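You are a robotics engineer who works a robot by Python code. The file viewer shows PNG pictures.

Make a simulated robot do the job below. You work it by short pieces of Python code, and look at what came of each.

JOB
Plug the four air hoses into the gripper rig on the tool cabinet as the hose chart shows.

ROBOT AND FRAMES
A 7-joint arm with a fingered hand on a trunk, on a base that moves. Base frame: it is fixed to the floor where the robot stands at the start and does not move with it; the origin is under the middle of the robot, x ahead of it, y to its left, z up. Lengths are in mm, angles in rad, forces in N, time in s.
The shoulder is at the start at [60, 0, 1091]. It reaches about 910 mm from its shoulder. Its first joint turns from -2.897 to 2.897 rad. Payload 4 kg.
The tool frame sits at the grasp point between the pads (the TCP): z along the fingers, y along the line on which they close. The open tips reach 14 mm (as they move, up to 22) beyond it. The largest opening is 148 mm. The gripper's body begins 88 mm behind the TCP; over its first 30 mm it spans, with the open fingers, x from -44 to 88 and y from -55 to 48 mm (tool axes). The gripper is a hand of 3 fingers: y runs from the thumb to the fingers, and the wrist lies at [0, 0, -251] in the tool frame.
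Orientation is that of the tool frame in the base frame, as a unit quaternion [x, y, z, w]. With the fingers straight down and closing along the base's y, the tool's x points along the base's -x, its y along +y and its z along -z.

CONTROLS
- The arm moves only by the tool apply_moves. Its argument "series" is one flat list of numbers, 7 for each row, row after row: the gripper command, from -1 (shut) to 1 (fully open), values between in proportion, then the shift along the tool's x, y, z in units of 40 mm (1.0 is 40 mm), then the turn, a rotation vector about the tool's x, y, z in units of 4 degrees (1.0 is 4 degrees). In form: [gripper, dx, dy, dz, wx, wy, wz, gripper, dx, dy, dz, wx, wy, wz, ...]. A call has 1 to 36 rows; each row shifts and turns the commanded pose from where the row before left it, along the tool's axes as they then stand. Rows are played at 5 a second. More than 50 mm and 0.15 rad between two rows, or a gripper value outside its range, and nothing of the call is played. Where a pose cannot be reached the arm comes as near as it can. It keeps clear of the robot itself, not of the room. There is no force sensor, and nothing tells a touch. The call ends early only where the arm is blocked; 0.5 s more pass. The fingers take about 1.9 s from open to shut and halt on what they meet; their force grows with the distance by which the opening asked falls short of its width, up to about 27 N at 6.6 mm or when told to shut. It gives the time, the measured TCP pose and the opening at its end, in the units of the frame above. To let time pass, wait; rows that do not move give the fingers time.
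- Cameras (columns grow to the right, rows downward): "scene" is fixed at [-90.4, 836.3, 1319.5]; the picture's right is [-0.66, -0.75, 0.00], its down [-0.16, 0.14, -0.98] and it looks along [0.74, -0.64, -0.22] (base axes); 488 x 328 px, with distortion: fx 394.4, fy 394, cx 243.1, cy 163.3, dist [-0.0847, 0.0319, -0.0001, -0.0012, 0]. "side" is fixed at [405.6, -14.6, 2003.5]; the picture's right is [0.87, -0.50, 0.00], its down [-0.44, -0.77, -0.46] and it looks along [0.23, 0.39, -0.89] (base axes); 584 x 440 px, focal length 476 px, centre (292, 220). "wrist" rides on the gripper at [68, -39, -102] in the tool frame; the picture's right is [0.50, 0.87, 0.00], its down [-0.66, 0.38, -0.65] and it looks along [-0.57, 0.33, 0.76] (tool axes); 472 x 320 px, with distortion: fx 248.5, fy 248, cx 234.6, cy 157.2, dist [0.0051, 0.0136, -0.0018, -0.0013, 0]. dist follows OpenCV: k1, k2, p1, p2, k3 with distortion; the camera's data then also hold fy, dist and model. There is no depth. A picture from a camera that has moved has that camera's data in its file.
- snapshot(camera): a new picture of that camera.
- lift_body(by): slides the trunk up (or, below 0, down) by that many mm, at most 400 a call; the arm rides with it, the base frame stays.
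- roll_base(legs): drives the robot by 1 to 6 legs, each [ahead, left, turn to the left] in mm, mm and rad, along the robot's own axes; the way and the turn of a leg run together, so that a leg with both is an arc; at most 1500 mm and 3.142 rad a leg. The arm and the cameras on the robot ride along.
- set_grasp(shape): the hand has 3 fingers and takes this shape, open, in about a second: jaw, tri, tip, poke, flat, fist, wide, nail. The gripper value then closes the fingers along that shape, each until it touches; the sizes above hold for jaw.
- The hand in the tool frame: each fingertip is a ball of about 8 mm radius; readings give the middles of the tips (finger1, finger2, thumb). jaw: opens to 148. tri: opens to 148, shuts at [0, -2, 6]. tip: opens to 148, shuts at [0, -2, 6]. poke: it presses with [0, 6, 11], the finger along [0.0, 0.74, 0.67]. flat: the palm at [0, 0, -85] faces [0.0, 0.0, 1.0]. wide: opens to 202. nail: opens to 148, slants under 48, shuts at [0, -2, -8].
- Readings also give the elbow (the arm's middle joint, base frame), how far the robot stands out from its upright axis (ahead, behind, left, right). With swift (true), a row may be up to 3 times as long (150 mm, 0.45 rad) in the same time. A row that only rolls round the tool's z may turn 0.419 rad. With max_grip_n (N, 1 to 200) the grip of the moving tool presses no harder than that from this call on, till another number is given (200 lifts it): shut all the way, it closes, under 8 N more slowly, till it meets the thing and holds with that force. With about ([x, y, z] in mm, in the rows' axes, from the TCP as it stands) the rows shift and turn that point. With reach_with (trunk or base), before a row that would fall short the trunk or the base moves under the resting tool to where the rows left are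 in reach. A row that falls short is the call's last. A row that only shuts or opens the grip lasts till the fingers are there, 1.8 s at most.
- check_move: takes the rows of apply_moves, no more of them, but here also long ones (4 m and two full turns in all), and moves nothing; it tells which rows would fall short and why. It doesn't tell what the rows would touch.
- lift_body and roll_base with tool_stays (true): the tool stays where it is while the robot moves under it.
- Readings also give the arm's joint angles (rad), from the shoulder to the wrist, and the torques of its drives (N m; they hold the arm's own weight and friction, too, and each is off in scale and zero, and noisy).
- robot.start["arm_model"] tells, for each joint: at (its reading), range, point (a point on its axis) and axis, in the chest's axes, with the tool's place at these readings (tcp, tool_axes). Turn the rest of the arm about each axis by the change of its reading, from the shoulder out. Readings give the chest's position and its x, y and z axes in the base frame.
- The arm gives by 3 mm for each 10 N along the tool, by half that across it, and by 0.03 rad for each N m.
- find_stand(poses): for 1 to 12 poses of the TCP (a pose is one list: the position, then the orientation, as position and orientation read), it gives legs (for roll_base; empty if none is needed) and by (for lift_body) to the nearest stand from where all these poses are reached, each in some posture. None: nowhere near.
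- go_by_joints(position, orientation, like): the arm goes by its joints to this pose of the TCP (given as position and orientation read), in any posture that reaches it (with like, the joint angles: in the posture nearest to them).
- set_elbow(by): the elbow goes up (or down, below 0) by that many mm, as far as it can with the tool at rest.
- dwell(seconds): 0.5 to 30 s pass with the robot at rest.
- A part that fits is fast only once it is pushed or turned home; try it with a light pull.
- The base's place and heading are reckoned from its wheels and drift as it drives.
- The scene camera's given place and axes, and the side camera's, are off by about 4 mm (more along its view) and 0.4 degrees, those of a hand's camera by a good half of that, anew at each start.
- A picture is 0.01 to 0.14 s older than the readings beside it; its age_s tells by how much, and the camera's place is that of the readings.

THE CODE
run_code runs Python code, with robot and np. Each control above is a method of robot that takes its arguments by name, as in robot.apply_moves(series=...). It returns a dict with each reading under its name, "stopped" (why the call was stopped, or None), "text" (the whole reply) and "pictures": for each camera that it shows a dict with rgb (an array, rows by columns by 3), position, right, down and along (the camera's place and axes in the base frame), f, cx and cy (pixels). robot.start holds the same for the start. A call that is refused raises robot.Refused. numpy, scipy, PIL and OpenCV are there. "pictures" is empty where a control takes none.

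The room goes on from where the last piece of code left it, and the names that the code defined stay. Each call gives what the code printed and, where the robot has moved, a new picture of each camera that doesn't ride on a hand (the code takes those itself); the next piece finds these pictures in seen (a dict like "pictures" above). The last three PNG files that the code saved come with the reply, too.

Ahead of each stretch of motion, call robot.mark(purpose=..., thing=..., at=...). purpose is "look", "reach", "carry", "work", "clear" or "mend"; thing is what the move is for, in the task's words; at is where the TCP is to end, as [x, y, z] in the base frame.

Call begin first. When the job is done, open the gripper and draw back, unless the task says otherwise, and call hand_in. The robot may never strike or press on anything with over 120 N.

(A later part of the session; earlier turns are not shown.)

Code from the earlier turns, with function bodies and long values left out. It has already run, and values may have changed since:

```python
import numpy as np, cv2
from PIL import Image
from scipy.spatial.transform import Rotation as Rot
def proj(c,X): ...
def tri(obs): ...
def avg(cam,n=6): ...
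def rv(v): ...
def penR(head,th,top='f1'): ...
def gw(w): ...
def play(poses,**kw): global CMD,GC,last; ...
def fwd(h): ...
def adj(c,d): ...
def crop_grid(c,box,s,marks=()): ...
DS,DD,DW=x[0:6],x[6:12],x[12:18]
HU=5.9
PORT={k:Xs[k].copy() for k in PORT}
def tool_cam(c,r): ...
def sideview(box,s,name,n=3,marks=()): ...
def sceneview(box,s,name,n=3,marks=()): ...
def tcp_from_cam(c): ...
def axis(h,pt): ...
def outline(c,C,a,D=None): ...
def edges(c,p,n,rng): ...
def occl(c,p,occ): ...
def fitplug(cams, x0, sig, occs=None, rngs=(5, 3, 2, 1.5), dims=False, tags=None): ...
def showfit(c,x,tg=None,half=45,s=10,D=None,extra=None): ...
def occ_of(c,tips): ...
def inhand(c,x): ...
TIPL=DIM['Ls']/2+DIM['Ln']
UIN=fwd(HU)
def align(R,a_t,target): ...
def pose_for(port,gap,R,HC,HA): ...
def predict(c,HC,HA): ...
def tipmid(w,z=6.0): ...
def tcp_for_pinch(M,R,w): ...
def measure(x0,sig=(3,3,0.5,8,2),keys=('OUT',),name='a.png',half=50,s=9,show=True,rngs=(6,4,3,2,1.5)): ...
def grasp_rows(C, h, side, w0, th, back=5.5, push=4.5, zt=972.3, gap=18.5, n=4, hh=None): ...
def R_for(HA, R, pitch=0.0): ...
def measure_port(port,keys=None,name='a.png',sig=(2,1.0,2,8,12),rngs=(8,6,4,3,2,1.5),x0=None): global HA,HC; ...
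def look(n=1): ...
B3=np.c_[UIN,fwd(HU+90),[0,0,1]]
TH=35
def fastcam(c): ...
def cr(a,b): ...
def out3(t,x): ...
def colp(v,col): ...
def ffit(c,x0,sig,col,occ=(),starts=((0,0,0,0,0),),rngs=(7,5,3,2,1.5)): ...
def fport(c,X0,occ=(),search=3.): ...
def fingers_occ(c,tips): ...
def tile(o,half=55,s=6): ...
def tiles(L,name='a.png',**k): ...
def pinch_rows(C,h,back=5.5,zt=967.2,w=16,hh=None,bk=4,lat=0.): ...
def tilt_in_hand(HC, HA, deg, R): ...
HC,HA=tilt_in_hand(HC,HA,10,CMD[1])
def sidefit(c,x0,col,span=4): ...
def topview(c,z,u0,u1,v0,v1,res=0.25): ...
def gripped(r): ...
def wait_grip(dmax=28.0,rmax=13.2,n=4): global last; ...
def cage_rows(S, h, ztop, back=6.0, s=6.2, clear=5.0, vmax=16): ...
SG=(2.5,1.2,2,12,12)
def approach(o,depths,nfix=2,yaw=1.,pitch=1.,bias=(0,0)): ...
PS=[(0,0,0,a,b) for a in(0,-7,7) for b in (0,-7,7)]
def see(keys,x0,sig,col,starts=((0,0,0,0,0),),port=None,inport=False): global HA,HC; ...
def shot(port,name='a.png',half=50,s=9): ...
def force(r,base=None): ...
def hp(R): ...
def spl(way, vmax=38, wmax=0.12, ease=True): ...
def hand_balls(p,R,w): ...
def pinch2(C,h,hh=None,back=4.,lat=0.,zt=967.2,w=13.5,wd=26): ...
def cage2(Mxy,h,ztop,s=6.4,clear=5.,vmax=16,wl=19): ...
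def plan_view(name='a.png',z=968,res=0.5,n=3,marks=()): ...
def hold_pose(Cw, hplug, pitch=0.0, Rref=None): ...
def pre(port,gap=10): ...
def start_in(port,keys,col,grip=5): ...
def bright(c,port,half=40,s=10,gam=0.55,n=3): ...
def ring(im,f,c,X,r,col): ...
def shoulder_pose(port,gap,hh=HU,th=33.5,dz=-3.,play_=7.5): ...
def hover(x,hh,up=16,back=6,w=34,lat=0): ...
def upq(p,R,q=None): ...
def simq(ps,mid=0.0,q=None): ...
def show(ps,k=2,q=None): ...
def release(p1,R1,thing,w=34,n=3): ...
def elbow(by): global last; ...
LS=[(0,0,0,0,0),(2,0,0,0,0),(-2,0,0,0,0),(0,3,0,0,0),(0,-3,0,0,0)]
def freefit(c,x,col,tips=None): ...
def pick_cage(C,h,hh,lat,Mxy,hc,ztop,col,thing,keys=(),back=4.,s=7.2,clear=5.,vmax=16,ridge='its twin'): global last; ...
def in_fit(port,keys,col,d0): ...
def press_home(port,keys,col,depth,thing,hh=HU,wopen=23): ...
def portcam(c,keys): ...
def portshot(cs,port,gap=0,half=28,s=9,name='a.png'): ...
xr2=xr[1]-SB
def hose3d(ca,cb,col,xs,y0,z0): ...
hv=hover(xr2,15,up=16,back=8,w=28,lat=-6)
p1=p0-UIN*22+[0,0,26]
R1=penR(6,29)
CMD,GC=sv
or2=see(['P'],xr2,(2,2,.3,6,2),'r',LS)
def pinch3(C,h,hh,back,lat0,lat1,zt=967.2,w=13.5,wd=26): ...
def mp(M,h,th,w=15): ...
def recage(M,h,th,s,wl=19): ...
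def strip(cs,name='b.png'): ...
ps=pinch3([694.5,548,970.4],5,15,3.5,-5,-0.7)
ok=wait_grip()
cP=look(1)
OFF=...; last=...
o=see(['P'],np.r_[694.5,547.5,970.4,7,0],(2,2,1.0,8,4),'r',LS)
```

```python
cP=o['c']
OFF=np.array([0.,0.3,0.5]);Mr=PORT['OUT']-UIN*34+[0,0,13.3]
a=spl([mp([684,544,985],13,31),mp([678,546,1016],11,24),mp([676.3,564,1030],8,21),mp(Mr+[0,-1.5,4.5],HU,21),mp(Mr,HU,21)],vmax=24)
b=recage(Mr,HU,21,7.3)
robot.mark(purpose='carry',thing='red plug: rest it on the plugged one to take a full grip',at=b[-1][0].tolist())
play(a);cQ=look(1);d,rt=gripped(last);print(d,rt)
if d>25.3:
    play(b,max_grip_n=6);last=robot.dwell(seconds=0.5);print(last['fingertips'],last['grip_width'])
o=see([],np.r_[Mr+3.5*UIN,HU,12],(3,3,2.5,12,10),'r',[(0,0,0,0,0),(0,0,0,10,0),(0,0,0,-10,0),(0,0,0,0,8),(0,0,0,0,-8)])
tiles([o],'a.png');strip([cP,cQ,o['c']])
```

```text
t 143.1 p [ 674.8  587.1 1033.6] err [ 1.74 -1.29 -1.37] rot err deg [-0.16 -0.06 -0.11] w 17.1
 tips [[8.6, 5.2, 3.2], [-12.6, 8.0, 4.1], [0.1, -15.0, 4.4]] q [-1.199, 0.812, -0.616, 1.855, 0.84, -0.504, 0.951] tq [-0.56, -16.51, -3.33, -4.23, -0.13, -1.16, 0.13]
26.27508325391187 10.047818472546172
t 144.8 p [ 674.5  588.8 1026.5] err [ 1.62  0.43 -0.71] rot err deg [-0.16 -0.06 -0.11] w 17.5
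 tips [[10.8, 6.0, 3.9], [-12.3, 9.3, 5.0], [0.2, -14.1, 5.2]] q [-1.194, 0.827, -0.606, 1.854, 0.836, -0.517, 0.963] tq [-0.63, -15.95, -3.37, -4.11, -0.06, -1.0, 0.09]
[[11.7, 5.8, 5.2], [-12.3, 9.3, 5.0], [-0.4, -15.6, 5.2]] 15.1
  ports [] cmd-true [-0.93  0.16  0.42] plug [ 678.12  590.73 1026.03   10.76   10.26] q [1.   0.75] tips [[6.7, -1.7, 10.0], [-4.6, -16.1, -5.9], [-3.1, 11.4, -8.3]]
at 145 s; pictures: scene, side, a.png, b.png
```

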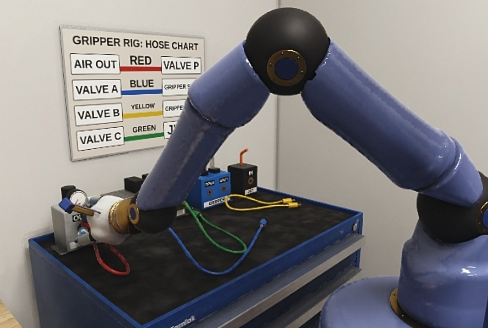

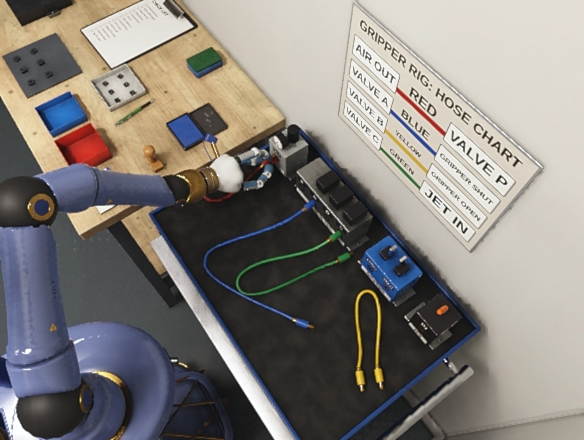

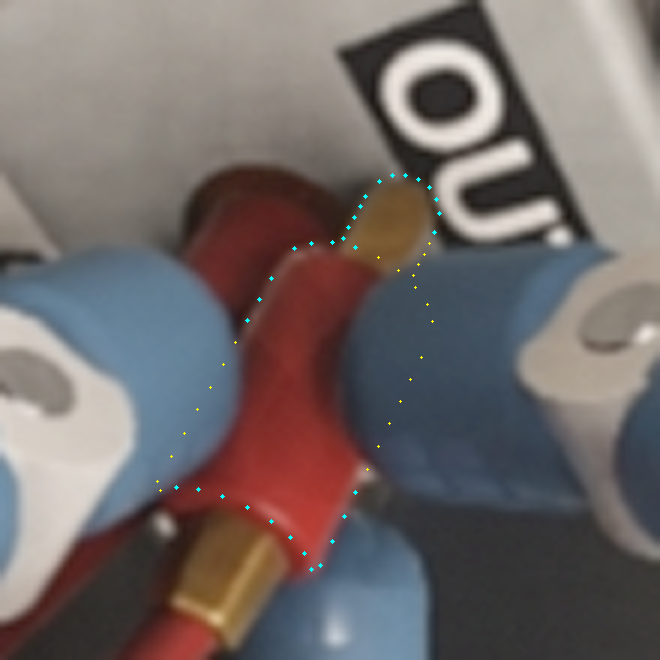

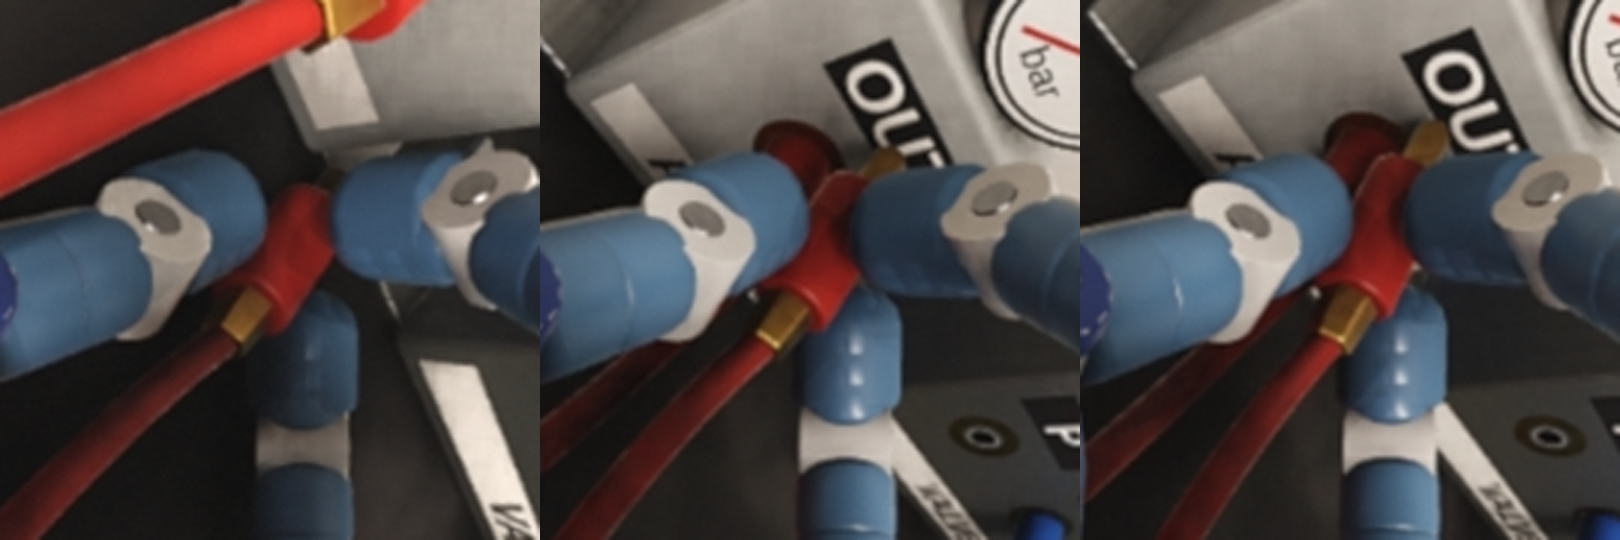

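```python
_see0=see
def contact_fix(o,col,gain=0.75):
    global HC,HA
    c=o['c'];x=o['x'].copy();pt,Rt=tcp_from_cam(c);T=np.array(c['r']['fingertips'])@Rt.T+pt
    v=x[:3]-c['position'];v/=np.linalg.norm(v);a=axis(x[3],x[4]);S=np.arange(-5,5.01,.1)
    E=[((np.linalg.norm(np.cross(T-x[:3]-s*v,a),axis=1)-[12.8,13.7,13.7])**2).sum() for s in S];s=S[np.argmin(E)]*gain
    if abs(s)>0.7:
        oc=fingers_occ(c,c['r']['fingertips']);x0=x+np.r_[s*v,0,0]
        sc,x,sd,qual,dr=ffit(c,x0,(.35,.35,.35,6,6),col,oc[0]+oc[2],rngs=(2.5,2,1.5))
        a=axis(x[3],x[4]);l=fwd(x[3]+90);o.update(x=x,dr=dr,qual=qual,tips=(T-x[:3])@np.c_[a,l,cr(a,l)])
        if o['port']: o['e']=(x[:3]+a*TIPL-PORT[o['port']])@B3
        HC,HA=inhand(c,x);print('   ray shift',round(s,1),'->',x,np.round(qual,2),o['tips'].round(1).tolist(),o.get('e'))
    return o
def seeh(keys,col,port=None):
    o=see(keys,None,SG,col,PS,port=port)
    return contact_fix(o,col) if o['ok'] else o
def start_in(port,keys,col,grip=5):
    L=[];o=seeh(keys,col,port);L.append(o)
    for k in range(2):
        if not o['ok'] or o['tips'][1:,2].mean()>3: return False,L
        if abs(o['x'][3]-HU)<5 and abs(o['x'][4])<5 and np.linalg.norm(o['e'][1:])<4: break
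        big=max(abs(o['x'][3]-HU),abs(o['x'][4]))>12 or np.linalg.norm(o['e'][1:])>14
        play(approach(o,[min(o['e'][0],-7),-7,-6,-4.5] if big else [-7,-5.5,-4.5],nfix=3 if big else 2),max_grip_n=grip)
        o=seeh(keys,col,port);L.append(o)
    if not o['ok'] or np.linalg.norm(o['e'][1:])>5.5: return False,L
    d=[-2.5,-0.5,2,5,8] if o['e'][0]>-6.5 else [-5,-2.5,-0.5,2,5,8]
    play(approach(o,d,nfix=2 if len(d)>5 else 1,yaw=0.7,pitch=0.7,bias=(0,0.4)),max_grip_n=grip)
    o=see(keys,None,SG,col,PS,port=port);L.append(o)
    return True,L
o=contact_fix(o,'r')
OFF=np.array([0.,0.3,0.5]);C0=o['x'][:3]
way=[hold_pose(C0+[-3,-3,12],10,10),hold_pose([672,540,1035],8,7),hold_pose([674,490,1017],HU+1,2),hold_pose(pre('P')+[0,0,0.5],HU,0)]
ps=spl(way,vmax=28,wmax=0.12);show(ps,2)
robot.mark(purpose='carry',thing='red hose plug to VALVE P',at=(ps[-1][0]+UIN*18).tolist())
play(ps,max_grip_n=5)
ok,L=start_in('P',['P','A','B'][::2],'r');print(ok)
tiles(L,'a.png')
portshot([portcam(look(2),['B'])],'P',10,half=36,name='b.png')
```

```text
ray shift 3.1 -> [ 680.47  589.46 1024.48   12.05   11.37] [1.   0.72] [[5.2, -0.0, 11.8], [-6.7, -14.2, -3.8], [-4.7, 13.2, -6.4]] None
7 rows
[[ 671.66  587.21 1037.07    4.34   21.81   -1.23    0.81   -0.65    1.85    0.92   -0.47    0.9     0.    211.24  505.2  1352.99]
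 [ 665.59  544.8  1038.53    1.67   24.93   -1.2     0.74   -0.66    1.94    0.89   -0.43    0.9     0.    211.3   487.36 1371.76]
 [ 666.82  497.02 1024.8     0.46   29.13   -1.09    0.68   -0.62    2.01    0.74   -0.41    0.96    0.    229.04  461.97 1385.44]
 [ 675.96  483.72 1016.36   -1.06   32.25   -1.06    0.69   -0.63    1.97    0.75   -0.32    0.94    0.    237.06  460.96 1381.9 ]]
t 147.1 p [ 676.6  484.9 1017.1] err [0.64 1.18 0.74] rot err deg [-0.25 -0.03 -0.21] w 14.5
 tips [[10.7, 5.8, 3.6], [-13.2, 7.9, 6.4], [-0.4, -15.6, 5.2]] q [-1.059, 0.695, -0.627, 1.963, 0.787, -0.325, 0.901] tq [-0.82, -14.88, -3.33, -4.56, 0.03, -1.0, 0.1]
  ports [('P', 0.91), ('B', 0.92)] cmd-true [-1.05 -0.33 -0.84] plug [ 681.88  483.42 1013.2    -3.21    0.45] q [1.   0.71] tips [[4.7, 1.4, 12.3], [-2.9, -13.3, -5.4], [-5.5, 13.4, -6.0]]
  NIPPLE (in,left,up) [-10.65  -4.95   1.66] yaw -9.1 pitch 0.4
t 148.2 p [ 682.4  483.4 1014.3] err [ 0.71 -0.58 -0.66] rot err deg [-0.22  0.23 -0.21] w 15.2
 tips [[10.7, 5.8, 3.6], [-13.2, 9.0, 5.7], [0.5, -14.6, 5.0]] q [-0.799, 0.613, -0.389, 1.997, 0.41, -0.391, 1.007] tq [0.03, -15.76, -1.68, -4.61, -0.06, -1.0, 0.12]
  ports [('P', 0.88), ('B', 0.96)] cmd-true [-0.72  0.18  0.15] plug [ 689.    482.87 1010.19    7.48    1.34] q [1.   0.75] tips [[3.5, 2.5, 12.8], [-5.2, -12.8, -3.8], [-6.3, 14.5, -4.0]]
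  NIPPLE (in,left,up) [-3.29 -0.94 -0.91] yaw 1.6 pitch 1.3
t 150.0 p [ 693.8  486.6 1016.1] err [ 0.97 -0.16 -0.74] rot err deg [-0.25 -0.03 -0.26] w 14.9
 tips [[11.1, 5.1, 4.6], [-11.1, 7.0, 4.7], [0.4, -12.4, 5.0]] q [-0.81, 0.637, -0.414, 1.941, 0.454, -0.337, 0.988] tq [-0.16, -15.66, -1.99, -5.14, -0.01, -1.23, 0.09]
  ports [('B', 0.92)] cmd-true [-0.81  0.72  0.85] plug [ 697.9   484.33 1010.54    3.54   12.35] q [1.   0.81] tips [[8.9, 4.0, 11.3], [-3.2, -9.8, -1.3], [-4.4, 12.8, -1.5]]
  NIPPLE (in,left,up) [ 5.05 -2.33  4.87] yaw -2.4 pitch 12.4
True
    B [ 0.03 -0.31 -0.19] 0.92 1.0
at 151 s; pictures: scene, side, a.png, b.png
```

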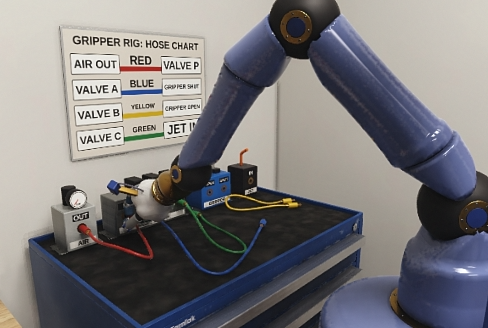

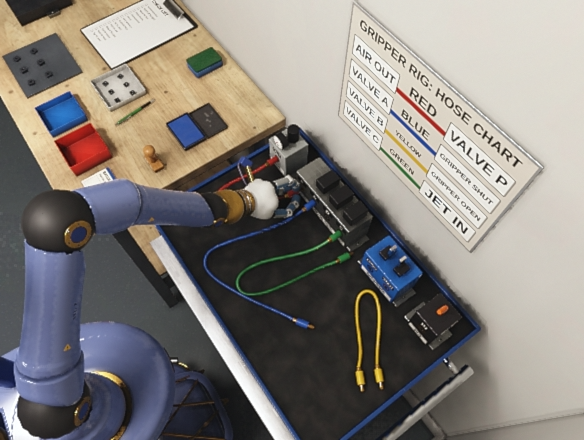

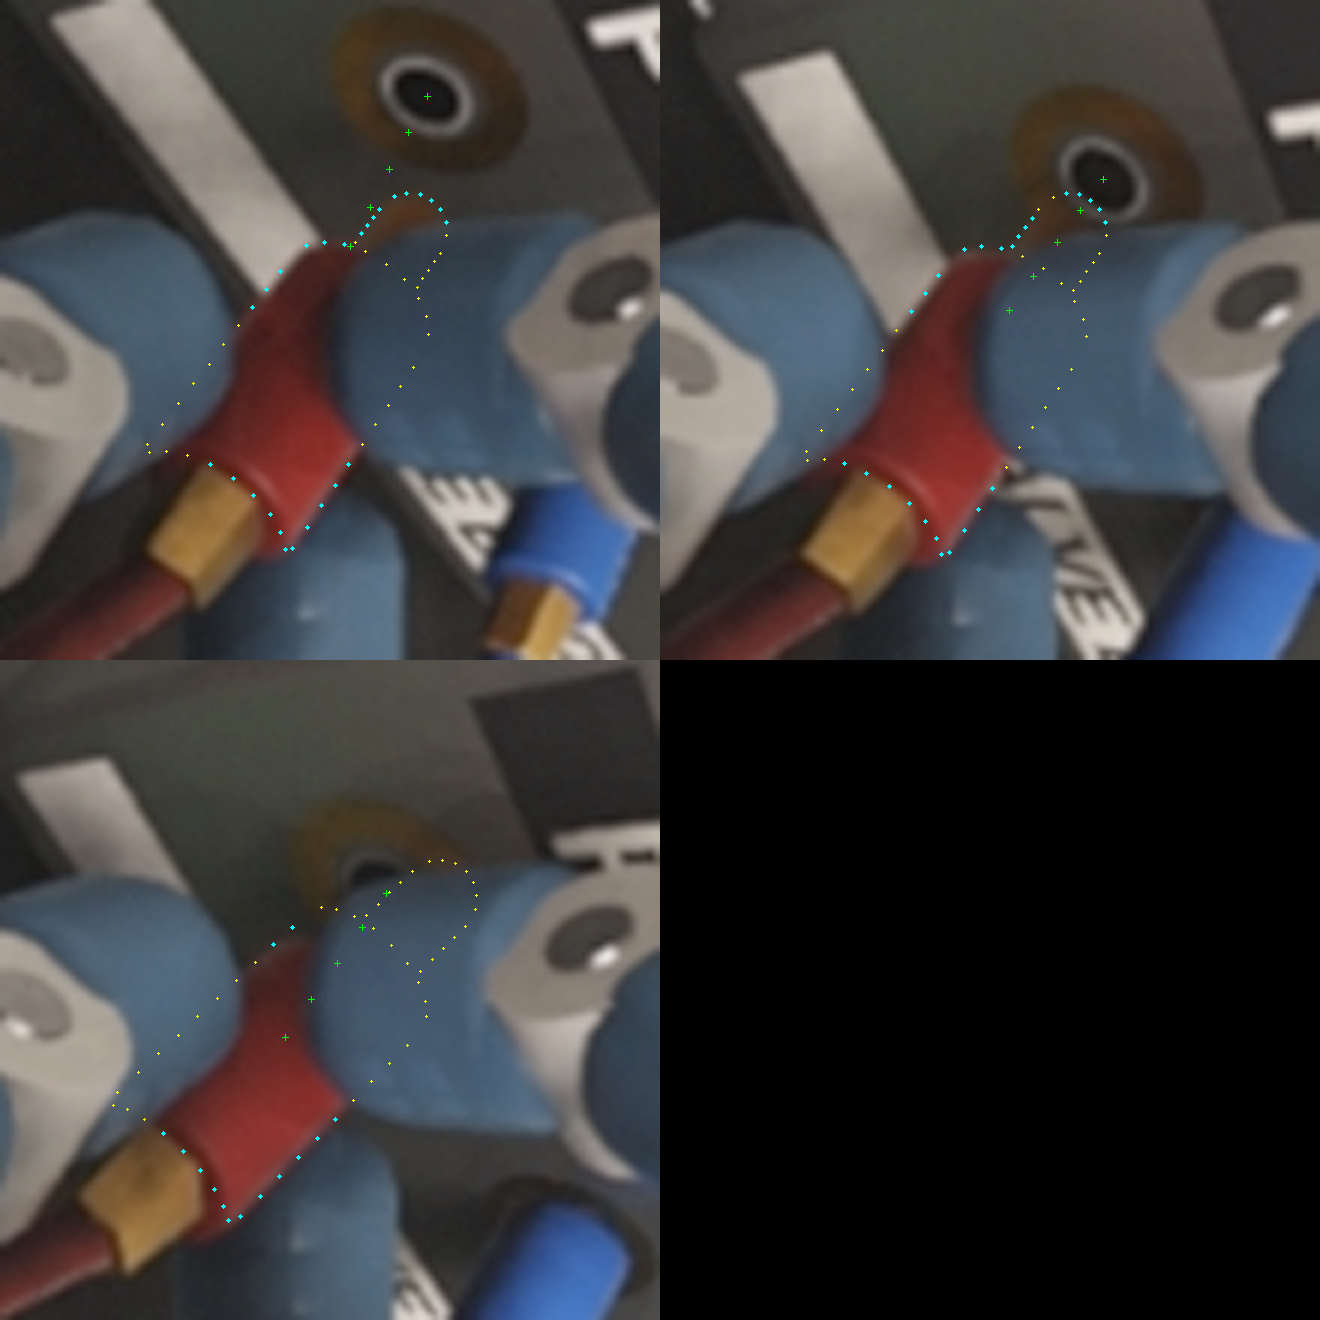

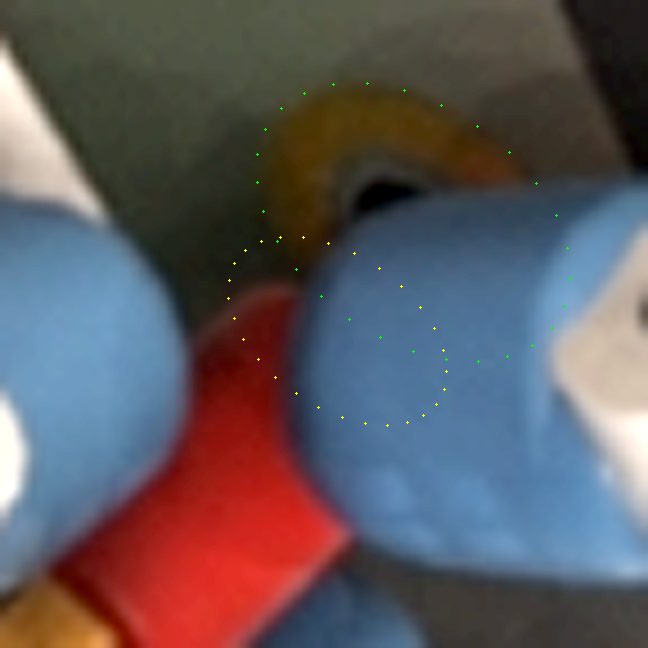

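```python
c=portcam(look(2),['B']);oc=fingers_occ(c,last['fingertips']);pt,Rt=tcp_from_cam(c);T=np.array(last['fingertips'])@Rt.T+pt
x=L[-1]['x'];v=x[:3]-c['position'];v/=np.linalg.norm(v);OO=[]
for s in(-6,-3,0,3):
    for sh in(0,-5):
        x0=x+np.r_[s*v+sh*axis(x[3],x[4]),0,0]
        sc,xx,sd,qual,dr=ffit(c,x0,(.8,.8,.8,12,12),'r',oc[0]+oc[2],[(0,0,0,0,0),(0,0,0,-8,0),(0,0,0,0,8),(0,0,0,0,-8)],rngs=(4,3,2,1.5))
        a=axis(xx[3],xx[4]);l=fwd(xx[3]+90)
        print(s,sh,round(sc,2),xx,np.round(qual,2),'nipple',(xx[:3]+a*TIPL-PORT['P'])@B3,((T-xx[:3])@np.c_[a,l,cr(a,l)]).round(1).tolist())
im=cv2.resize(c['rgb'][70:230,160:320],None,fx=6,fy=6,interpolation=cv2.INTER_CUBIC);Image.fromarray((np.clip(im/255.*1.5,0,1)**0.8*255).astype(np.uint8)).save('a.png')
sceneview((95,190,155,250),14,'b.png',n=2);sideview((265,170,325,230),14,'c.png',n=2)
```

```text
B [ 0.05 -0.5  -0.  ] 0.93 1.0
-6 0 1.77 [ 694.4   487.59 1013.91    1.68   12.22] [1.   0.78] nipple [1.87 0.37 8.18] [[11.6, 1.2, 7.0], [0.0, -12.8, -5.8], [-2.0, 9.6, -5.8]]
-6 -5 1.43 [ 690.    487.71 1013.24    1.27   11.4 ] [0.88 0.57] nipple [-2.42  0.72  7.11] [[16.0, 1.1, 7.0], [4.6, -13.0, -6.0], [2.5, 9.4, -6.1]]
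-3 0 1.8 [ 695.94  486.16 1012.      2.34   12.57] [1.   0.81] nipple [ 3.24 -0.9   6.44] [[10.7, 2.6, 9.1], [-1.2, -11.3, -3.6], [-2.9, 11.1, -3.7]]
-3 -5 1.54 [ 692.1   486.3  1011.53    0.07    9.22] [0.89 0.68] nipple [-0.34 -1.49  4.33] [[13.9, 2.8, 9.6], [3.3, -11.5, -3.8], [0.7, 10.9, -3.9]]
0 0 1.79 [ 697.64  484.67 1010.1     3.17   13.46] [1.  0.8] nipple [ 4.7  -2.14  4.97] [[9.7, 4.1, 11.2], [-2.5, -9.8, -1.3], [-4.0, 12.7, -1.4]]
0 -5 1.49 [ 693.6   484.64 1009.39   -0.61    7.55] [0.88 0.63] nipple [ 1.07 -3.65  1.37] [[12.3, 4.6, 12.3], [2.3, -9.8, -1.4], [-0.5, 12.6, -1.6]]
3 0 1.79 [ 699.48  483.24 1008.25    4.83   14.91] [1.  0.8] nipple [ 6.24 -2.95  3.82] [[8.9, 5.5, 13.1], [-4.0, -8.1, 1.1], [-4.8, 14.4, 0.8]]
3 -5 1.53 [ 695.12  483.08 1007.36    0.3     9.34] [0.88 0.66] nipple [ 2.34 -4.89  0.22] [[11.6, 6.0, 14.2], [1.0, -8.3, 0.8], [-1.5, 14.1, 0.7]]
at 151 s; pictures: a.png, b.png, c.png
```

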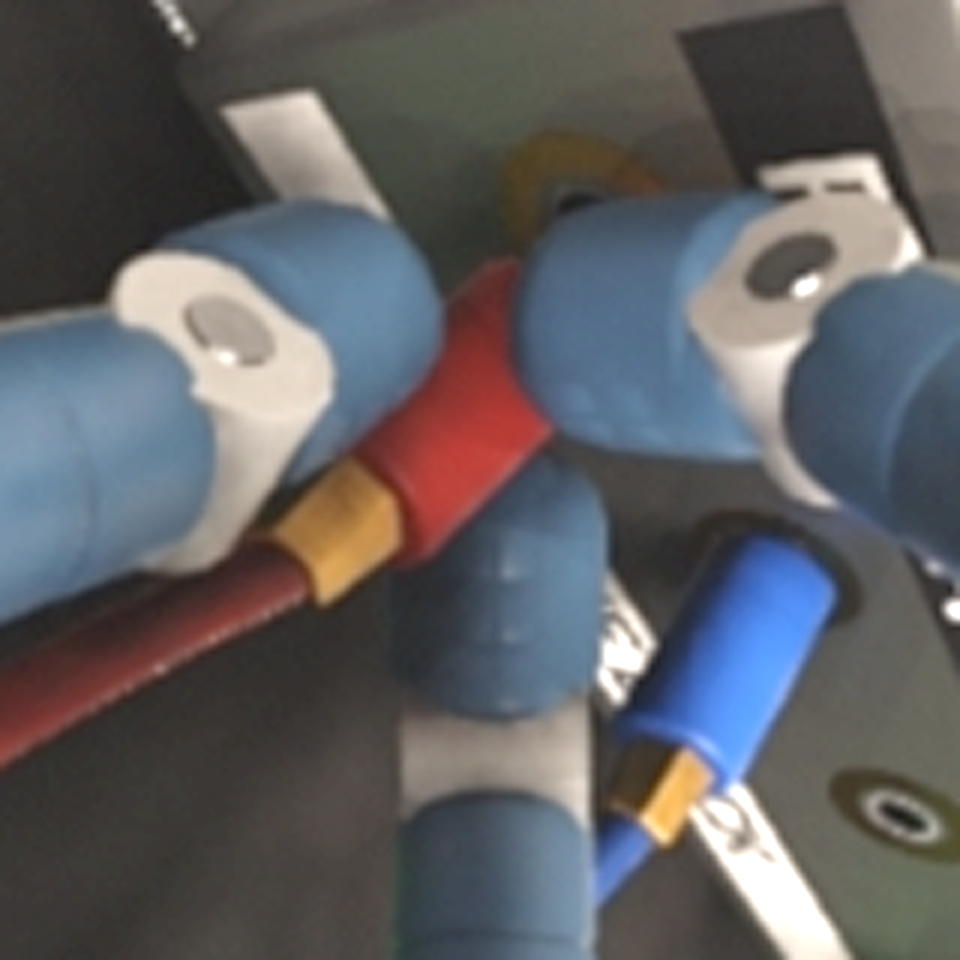

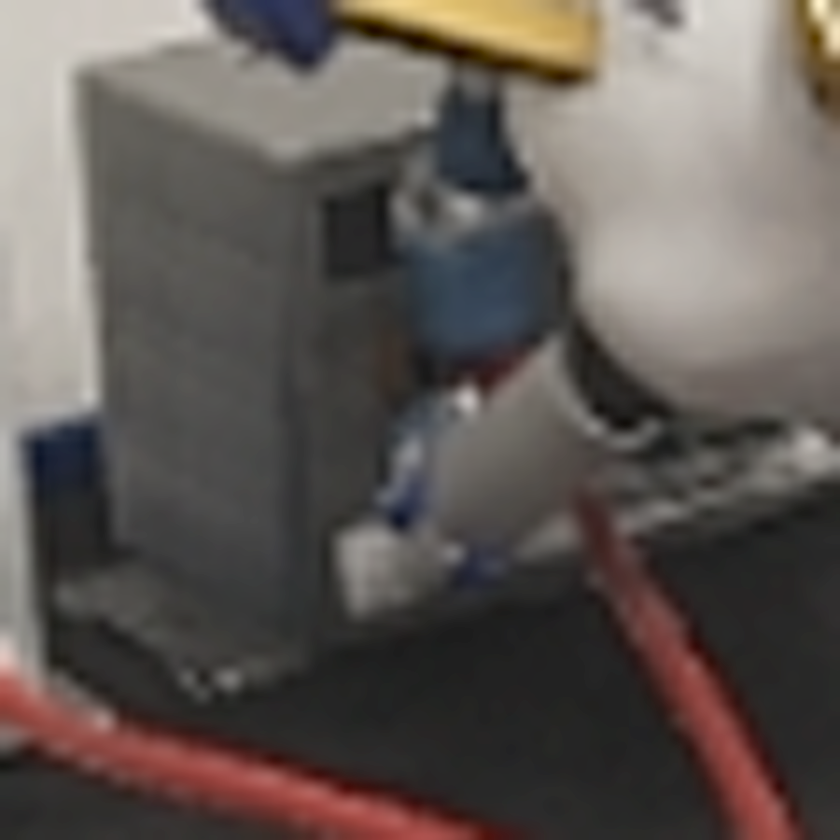

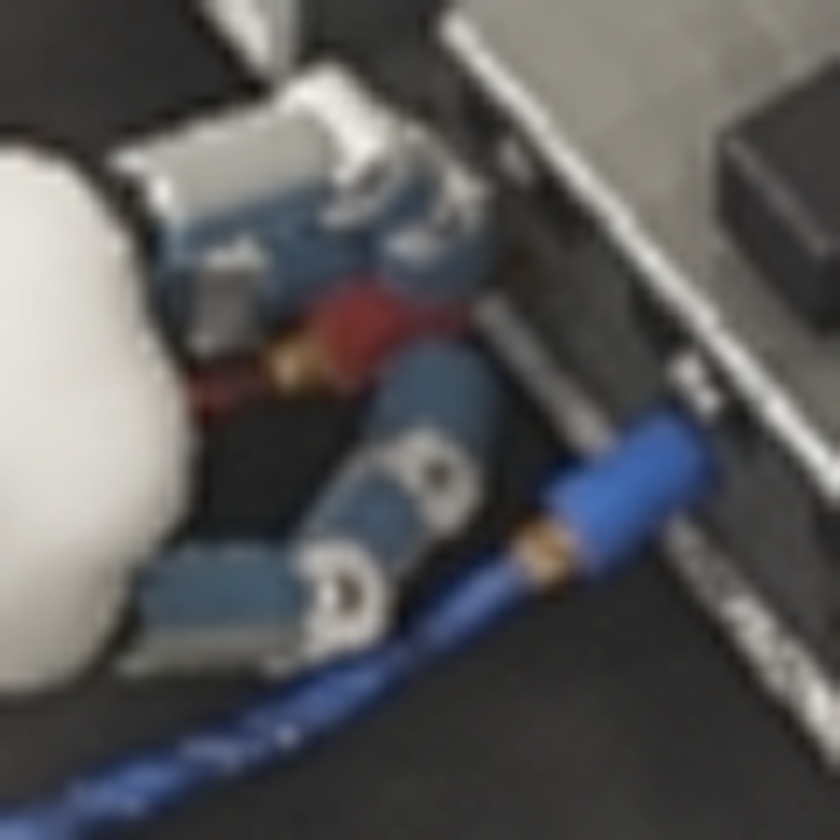

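```python
sdn=adj(avg('side',6),DD)
# local bias of the side camera from the seated blue plug
xa=np.r_[PORT['A']-UIN*14.3,HU,0];sb=ffit(sdn,xa,(3,3,.05,3,.1),'b',(),[(0,0,0,0,0),(1,1,0,0,0)],rngs=(2,1.5,1.2));bias=sb[1][:3]-xa[:3];print('bias',bias,sb[1],sb[3])
sd2=dict(sdn);sd2['position']=sdn['position']-bias
def zp(u,v,box=(265,170),s=14): return np.array([(u+.5)/s-.5+box[0],(v+.5)/s-.5+box[1]])
# collar centre seen in both pictures
ucw=np.array([(338+.5)/6-.5+160,(528+.5)/6-.5+70]);ucs=zp(300,365)
Xc=tri([(c,ucw),(sd2,ucs)]);print('collar',Xc,(np.array(Xc[0] if isinstance(Xc,tuple) else Xc)-PORT['P'])@B3)
Xc=np.array(Xc[0] if isinstance(Xc,tuple) else Xc)
R_=[]
for pit in(-10,-5,0,5,10):
    x0=np.r_[Xc+axis(-12,pit)*17.5,-12,pit]
    sc,xx,sd,qual,dr=ffit(c,x0,(1,1,1,12,.3),'r',oc[0]+oc[2],[(0,0,0,0,0),(0,0,0,-8,0),(0,0,0,8,0)],rngs=(4,3,2,1.5))
    a=axis(xx[3],xx[4]);l=fwd(xx[3]+90);q=proj(sd2,[xx[:3]-a*17.5,xx[:3]+a*13.5]);d=q[1]-q[0]
    print(pit,round(sc,2),xx,np.round(qual,2),'side angle',np.degrees(np.arctan2(-d[1],d[0])).round(1),'nipple',(xx[:3]+a*TIPL-PORT['P'])@B3,((T-xx[:3])@np.c_[a,l,cr(a,l)]).round(1).tolist());R_.append((xx,dr))
xx=R_[2][0];im=crop_grid(sd2,(275,180,315,210),20);X,N,ins=out3(fastcam(sd2)[1],xx)
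for q in proj(sd2,X): cv2.circle(im,tuple(((q-[275,180]+.5)*20-.5).round().astype(int).tolist()),2,(0,255,255),-1)
Image.fromarray(im).save('a.png');tiles([dict(c=c,x=xx,dr=R_[2][1],port='P')],'b.png')
```

```text
bias [-0.21 -0.01  0.  ] [ 711.14  436.99 1011.79    6.08    0.  ] (np.float64(0.7894736842105263), np.float64(0.854621430497586))
collar (array([ 677.49,  486.83, 1011.41]), [[-1.0, 1.2], [0.2, -0.2]]) [-42.81   3.39  -0.36]
-10 1.82 [ 693.28  483.28 1007.41  -12.68   -9.94] [1.   0.84] side angle 9.9 nipple [ -0.86 -10.7   -9.28] [[6.5, 8.1, 17.2], [4.3, -7.7, 1.6], [-2.9, 13.6, -0.1]]
-5 1.82 [ 694.05  484.13 1008.71   -9.05   -4.96] [1.   0.84] side angle 15.7 nipple [ 0.82 -8.32 -5.52] [[8.0, 6.5, 15.3], [3.4, -8.9, -0.1], [-2.6, 12.8, -1.2]]
0 1.86 [ 694.6   484.95 1010.07   -6.09   -0.  ] [1.   0.91] side angle 20.8 nipple [ 1.9  -6.15 -1.7 ] [[9.1, 5.2, 13.2], [2.5, -9.9, -1.8], [-2.5, 12.1, -2.3]]
5 1.48 [ 693.84  485.23 1010.93   -6.72    5.01] [1.   0.57] side angle 22.6 nipple [ 1.   -6.08  1.66] [[10.9, 5.1, 11.4], [3.1, -10.1, -2.9], [-2.1, 11.8, -3.0]]
10 0.86 [ 694.29  483.28 1014.36   -1.45   10.  ] [0.5  0.37] side angle 29.6 nipple [ 1.38 -5.46  7.54] [[11.2, 6.1, 7.0], [0.8, -8.4, -6.3], [-2.3, 13.9, -6.3]]
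at 151 s; pictures: a.png, b.png
```

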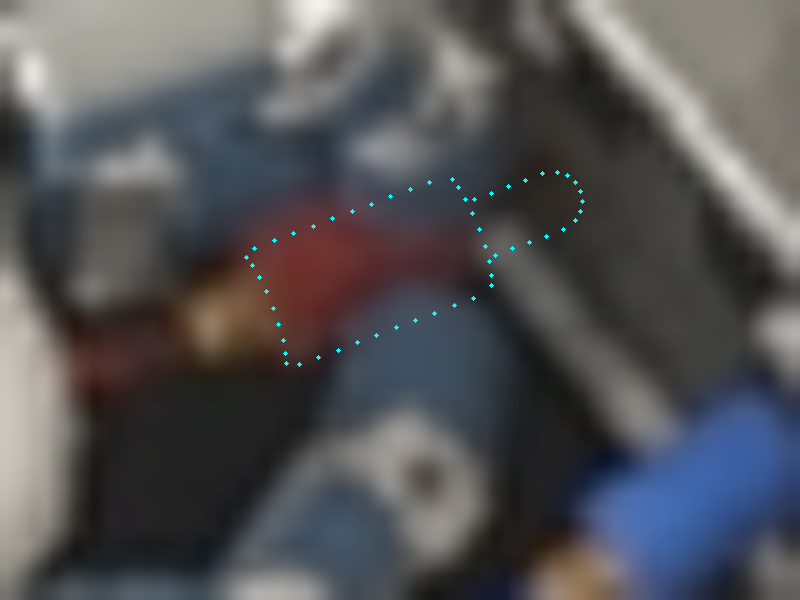

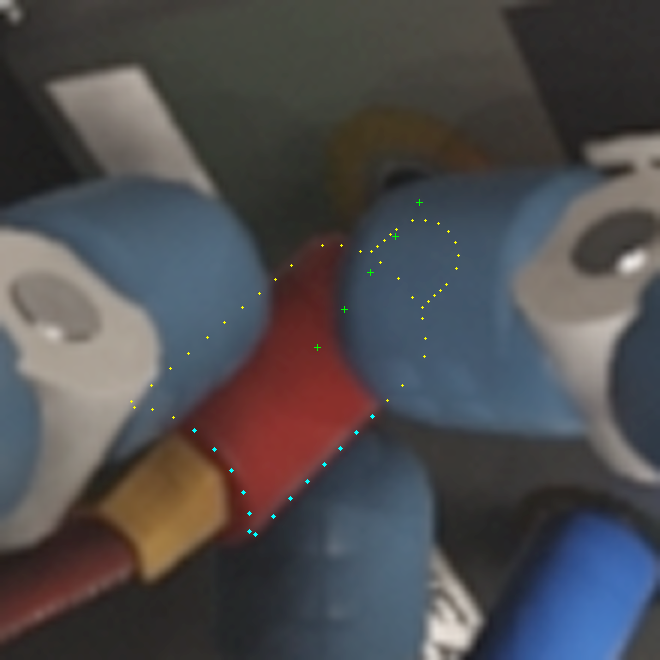

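```python
xn=np.array([694.3,484.6,1009.6,-7.3,-2.]);HC,HA=inhand(c,xn)
OFF=np.array([-0.3,0.3,0.5]);Cr=PORT['OUT']-UIN*31+[0,0,13.8]
way=[hold_pose(xn[:3]-UIN*10+[0,1,3],-7,0),hold_pose([677,520,1028],-5,7),hold_pose([677,565,1032],-1,10),hold_pose(Cr+[0,-1,4],1,10),hold_pose(Cr,1,10)]
a=spl(way,vmax=30,wmax=0.14);print(len(a),hp(a[-1][1]))
pA,RA,_=a[-1];pB,RB,_=mp(Cr-UIN*7.5-[0,0,1.5+7],HU+1,21,13)
b=[(pA+(pB-pA)*k,RA@rv(Rot.from_matrix(RA.T@RB).as_rotvec()*k),g) for k,g in((.05,gw(20)),(.4,gw(20)),(.8,gw(20)),(1,gw(20)),(1,-1),(1,-1))]
print(pB-pA)
robot.mark(purpose='mend',thing='red plug: renew the grip after the nipple missed VALVE P',at=pB.tolist())
play(a,max_grip_n=4.5);cQ=look(1);d,rt=gripped(last);print(d,rt)
oq=see([],None,SG,'r',PS)
if oq['ok'] and d>19:
    play(b,max_grip_n=6);last=robot.dwell(seconds=0.5);print(last['fingertips'],last['grip_width'])
o=see([],np.r_[Cr,HU,11],(3,2,2,12,10),'r',[(0,0,0,0,0),(0,0,0,10,0),(0,0,0,-10,0),(0,0,0,0,8),(0,0,0,0,-8)]);contact_fix(o,'r')
tiles([oq,o],'a.png');strip([cQ,o['c']])
```

```text
7 (np.float64(13.601125568002388), np.float64(21.927114990914383))
[-8.57 -2.84 -5.41]
t 153.3 p [ 677.6  591.7 1031.6] err [ 0.92  1.   -0.32] rot err deg [-0.43  0.12 -0.17] w 13.7
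 tips [[9.6, 5.4, 3.5], [-11.6, 8.8, 5.5], [0.4, -12.4, 5.0]] q [-1.009, 0.731, -0.435, 1.892, 0.545, -0.559, 0.934] tq [-0.18, -16.73, -1.99, -4.35, -0.12, -1.19, 0.15]
24.365754656894996 11.013843876330611
  ports [] cmd-true [-1.21 -0.25  0.14] plug [ 679.72  589.45 1026.88   10.6    12.17] q [1.   0.85] tips [[8.6, 3.2, 12.2], [2.2, -11.9, -1.8], [-0.6, 12.3, -3.2]]
t 155.5 p [ 668.9  587.9 1024.7] err [ 0.79  0.04 -1.81] rot err deg [-0.16  0.28 -0.25] w 13.3
 tips [[13.1, 7.6, 4.6], [-9.9, 7.6, 5.8], [0.5, -14.3, 6.0]] q [-1.1, 0.771, -0.476, 1.88, 0.819, -0.579, 0.892] tq [-0.16, -16.76, -2.94, -4.37, -0.07, -1.26, 0.12]
[[13.1, 7.6, 4.6], [-9.9, 7.6, 5.8], [0.5, -14.3, 6.0]] 13.2
  ports [] cmd-true [-0.49  0.46  0.97] plug [ 681.2   588.22 1025.96   -6.27   14.74] q [1.  0.5] tips [[0.3, 0.0, 12.3], [-7.8, -12.6, -5.1], [-14.1, 10.8, -5.5]]
at 156 s; pictures: scene, side, a.png, b.png
```

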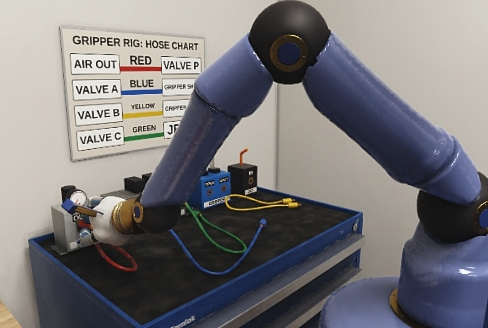

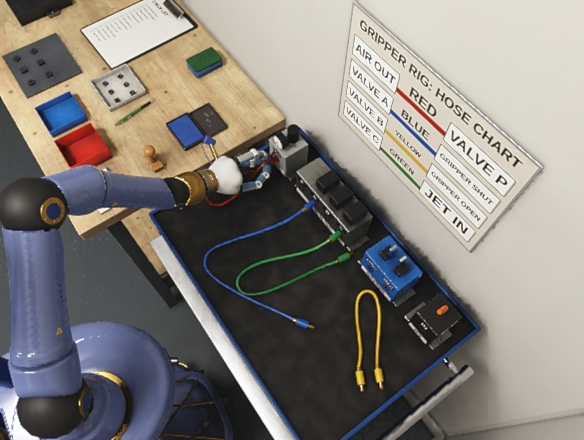

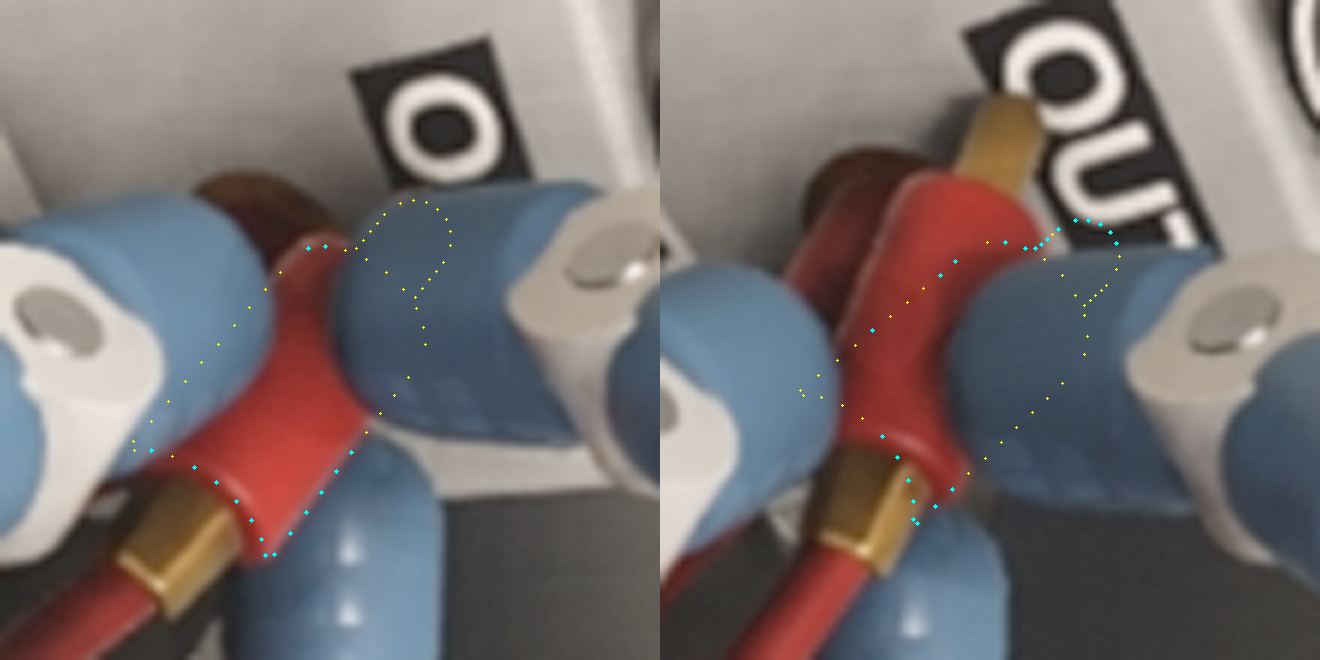

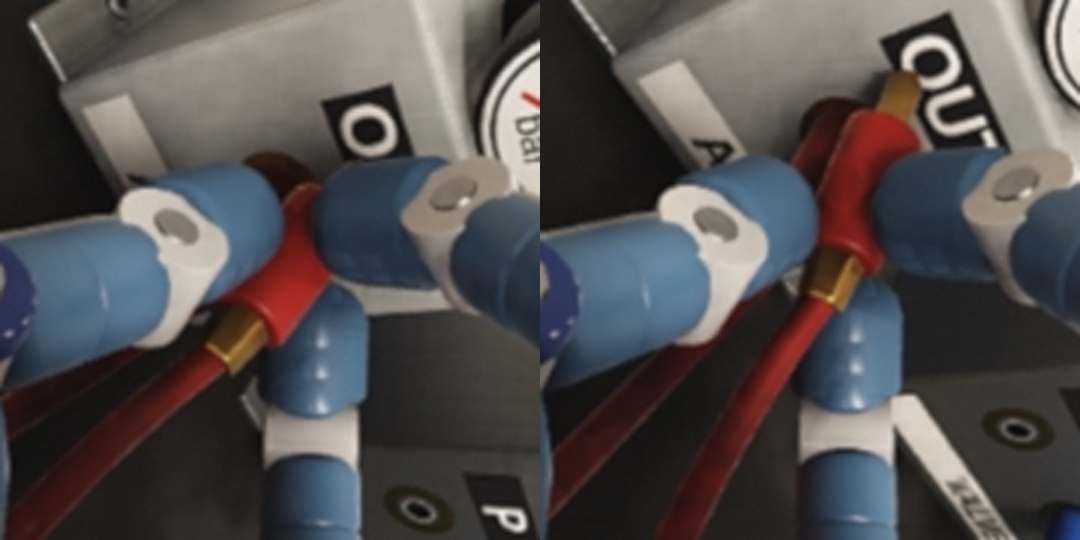

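```python
def _meas(pr,t,im,free,x,rng,thr):
    X,N,ins=out3(t,x);p=pr(X);n=pr(X+0.3*N)-p;n/=np.linalg.norm(n,axis=1)[:,None]
    s=np.arange(-rng-1,rng+1.01,0.25);Q=(p[:,None]+s[None,:,None]*n[:,None]).astype(np.float32)
    v=cv2.remap(im,Q[...,0],Q[...,1],cv2.INTER_CUBIC);g=np.linalg.norm(v[:,4:]-v[:,:-4],axis=2);sm=s[2:-2]
    i=(g*np.exp(-0.5*(sm/(rng*0.9))**2)).argmax(1);ww=g**3*(np.abs(np.arange(len(sm))[None]-i[:,None])<=3);off=(ww*sm).sum(1)/(ww.sum(1)+1e-9)
    ok=(g[np.arange(len(i)),i]>thr)&free(p)
    J=np.stack([((pr(out3(t,x+0.05*np.eye(5)[k])[0])-p)*n).sum(1)/0.05 for k in range(5)],1)
    return J,off,ok,p,p+off[:,None]*n
def _prep(c,occ,pad):
    pr,t,R=fastcam(c);im=np.sqrt(c['rgb'].astype(np.float32)+10)
    OX=np.array([o[0] for o in occ]);op=pr(OX);orad=np.array([o[1] for o in occ])*c['f']/((OX-t)@R[2])+pad
    return pr,t,im,(lambda p:(np.linalg.norm(p[:,None]-op[None],axis=2)>orad).all(1))
def twoview(o,sd_c,wside=0.5):
    c=o['c'];x0=o['x'].copy();x=x0.copy();tips=c['r']['fingertips'];oc=fingers_occ(c,tips)
    A=_prep(c,oc[0]+oc[2],1);B=_prep(sd_c,oc[0]+oc[1],0.6);sig=np.array([3,3,3,10,10.])
    for rw,rs in((2.5,1.5),(2,1.2),(1.5,1.0),(1.5,0.9)):
        Ja,oa,ka,pa,qa=_meas(*A,x,rw,0.45);Jb,ob,kb,pb,qb=_meas(*B,x,rs,0.45);dx=np.zeros(5)
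        for sa,sb in((1,.7),(.6,.45),(.5,.35),(.5,.35)):
            wa=ka/(1+((Ja@dx-oa)/sa)**2)/0.25*0.3;wb=kb/(1+((Jb@dx-ob)/sb)**2)/0.1*wside
            H=Ja.T@(Ja*wa[:,None])+Jb.T@(Jb*wb[:,None])+np.diag(1/sig**2)
            dx=np.linalg.solve(H,Ja.T@(wa*oa)+Jb.T@(wb*ob)-(x-x0)/sig**2)
        x=x+dx
    pt,Rt=tcp_from_cam(c);T=np.array(tips)@Rt.T+pt;a=axis(x[3],x[4]);l=fwd(x[3]+90)
    n=dict(o);n.update(x=x,dr=(pa,qa,ka),tips=(T-x[:3])@np.c_[a,l,cr(a,l)],side=(sd_c,pb,kb))
    if o['port']: n['e']=(x[:3]+a*TIPL-PORT[o['port']])@B3
    print('   two views',x,'sd',np.sqrt(np.diag(np.linalg.inv(H))),n['tips'].round(1).tolist(),n.get('e'),int(kb.sum()));return n
def sidetile(o,half=22,s=15):
    sd_c,p,k=o['side'];uv=p.mean(0);x0,y0=int(uv[0]-half),int(uv[1]-half)
    im=cv2.resize(sd_c['rgb'][y0:y0+2*half,x0:x0+2*half],None,fx=s,fy=s,interpolation=cv2.INTER_CUBIC);im=(np.clip(im/255.*1.4,0,1)**0.7*255).astype(np.uint8).copy()
    for q,kk in zip(p,k): cv2.circle(im,tuple(((q-[x0,y0]+.5)*s-.5).round().astype(int).tolist()),2 if kk else 1,(0,255,255) if kk else (255,255,0),-1)
    return im
WS=[(0,0,0,a,b) for a in(-14,-7,0,7,14) for b in(-7,0,7)]
o=see([],np.r_[681,591,1025,17,10],(3,2,2,12,10),'r',WS);contact_fix(o,'r')
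o2=twoview(o,adj(avg('side',4),DD))
Image.fromarray(np.hstack([tile(o2),sidetile(o2)])).save('a.png')
```

```text
ports [] cmd-true [-0.49  0.46  0.97] plug [ 682.6   591.69 1025.29   19.53   12.51] q [1.   0.77] tips [[-2.2, -1.5, 13.5], [-14.7, -11.4, -3.2], [-10.3, 12.3, -6.1]]
   ray shift -1.5 -> [ 681.43  592.16 1026.     18.96   11.86] [1.   0.77] [[-1.6, -2.4, 12.6], [-13.7, -12.4, -4.3], [-9.6, 11.3, -7.1]] None
   two views [ 682.48  591.76 1025.5    19.34   11.9 ] sd [0.37 0.22 0.31 0.76 0.81] [[-2.3, -1.7, 13.2], [-14.5, -11.6, -3.6], [-10.3, 12.1, -6.4]] None 38
at 156 s; pictures: a.png
```

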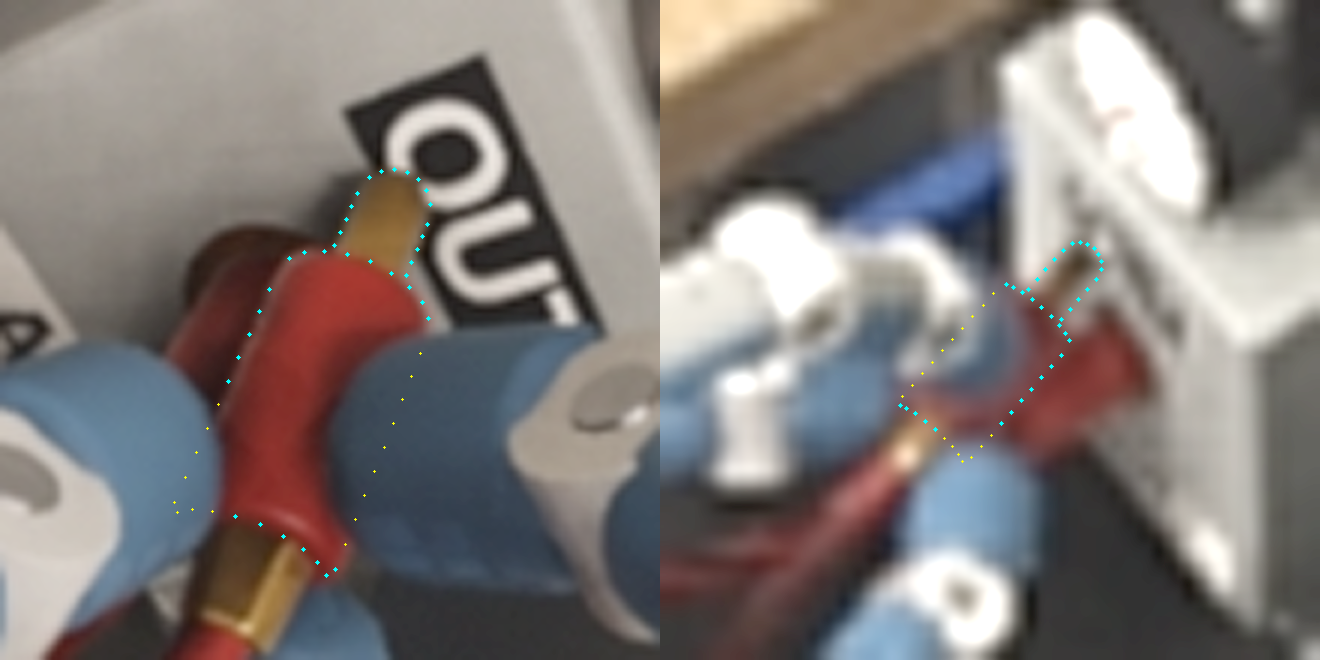

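```python
def see2(keys,col,port):
    global HC,HA
    o=see(keys,None,SG,col,WS,port=port)
    if not o['ok']: return o
    o=twoview(o,adj(avg('side',2),DD));HC,HA=inhand(o['c'],o['x']);return o
def line_up(port,keys,col,grip=5,yaw0=0.):
    L=[see2(keys,col,port)];o=L[0]
    if not o['ok'] or o['tips'][1:,2].mean()>3: return L
    big=max(abs(o['x'][3]-HU),abs(o['x'][4]))>10 or np.linalg.norm(o['e'][1:])>10
    play(approach(o,[min(o['e'][0],-7),-7,-6,-5] if big else [-7,-5.5,-5],nfix=3 if big else 2),max_grip_n=grip)
    L.append(see2(keys,col,port));return L
def showL(L,name='a.png'):
    Image.fromarray(np.vstack([np.hstack([tile(o),sidetile(o) if 'side' in o else tile(o)*0]) for o in L])).save(name)
HC,HA=inhand(o2['c'],o2['x']);C0=o2['x'][:3]
OFF=np.array([-0.6,0.1,0.2])
way=[hold_pose(C0+[-5,-3,12],19,11),hold_pose([674,540,1035],15,7),hold_pose([675,490,1017],HU+6,2),hold_pose(pre('P',11)+[0,0,0.5],HU+5,0)]
ps=spl(way,vmax=30,wmax=0.12)
robot.mark(purpose='carry',thing='red hose plug to VALVE P',at=(ps[-1][0]+UIN*18).tolist())
play(ps,max_grip_n=5)
L=line_up('P',['P','B'],'r');showL(L)
```

```text
t 157.8 p [ 667.2  481.3 1012.1] err [ 0.73 -0.38 -3.39] rot err deg [-0.26  0.1  -0.11] w 12.4
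 tips [[11.7, 6.8, 4.8], [-8.7, 6.2, 4.7], [0.6, -12.6, 4.8]] q [-1.056, 0.677, -0.595, 1.977, 0.937, -0.339, 0.742] tq [-0.61, -14.45, -3.17, -4.75, 0.02, -1.06, 0.08]
  ports [('P', 0.94)] cmd-true [-0.68 -0.03  1.88] plug [ 681.81  482.96 1011.09   -4.74   -7.97] q [0.78 0.72] tips [[-4.7, -1.4, 10.7], [-11.9, -12.4, -4.9], [-13.4, 8.4, -7.4]]
  NIPPLE (in,left,up) [-11.16  -6.11  -4.63] yaw -10.6 pitch -8.0
   two views [ 683.17  481.09 1009.75   -2.41   -7.49] sd [0.29 0.35 0.5  0.94 1.07] [[-6.2, 0.5, 11.9], [-14.0, -10.1, -3.8], [-14.7, 10.8, -6.1]] [-9.78 -6.99 -5.74] 32
t 158.8 p [ 671.6  483.9 1012. ] err [ 1.47  1.26 -3.39] rot err deg [-0.37  0.06 -0.28] w 11.2
 tips [[11.7, 5.3, 5.0], [-8.7, 6.2, 4.7], [-0.2, -13.7, 5.8]] q [-0.862, 0.649, -0.396, 2.075, 0.511, -0.62, 0.981] tq [0.35, -15.34, -1.79, -3.91, -0.06, -1.16, 0.13]
  ports [('P', 0.79), ('B', 0.96)] cmd-true [-1.47 -0.17  0.8 ] plug [ 688.33  484.26 1013.21  -13.27    3.67] q [1.   0.45] tips [[-6.4, -0.2, 11.1], [-10.6, -13.9, -3.4], [-18.1, 6.1, -6.9]]
  NIPPLE (in,left,up) [-5.42 -9.62  3.28] yaw -19.2 pitch 3.7
   two views [ 689.    484.01 1012.9   -13.4     3.59] sd [0.43 0.3  0.46 0.73 1.47] [[-7.1, -0.2, 11.5], [-11.3, -13.9, -3.1], [-18.8, 6.2, -6.6]] [ -4.81 -10.     2.92] 35
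at 159 s; pictures: scene, side, a.png
```

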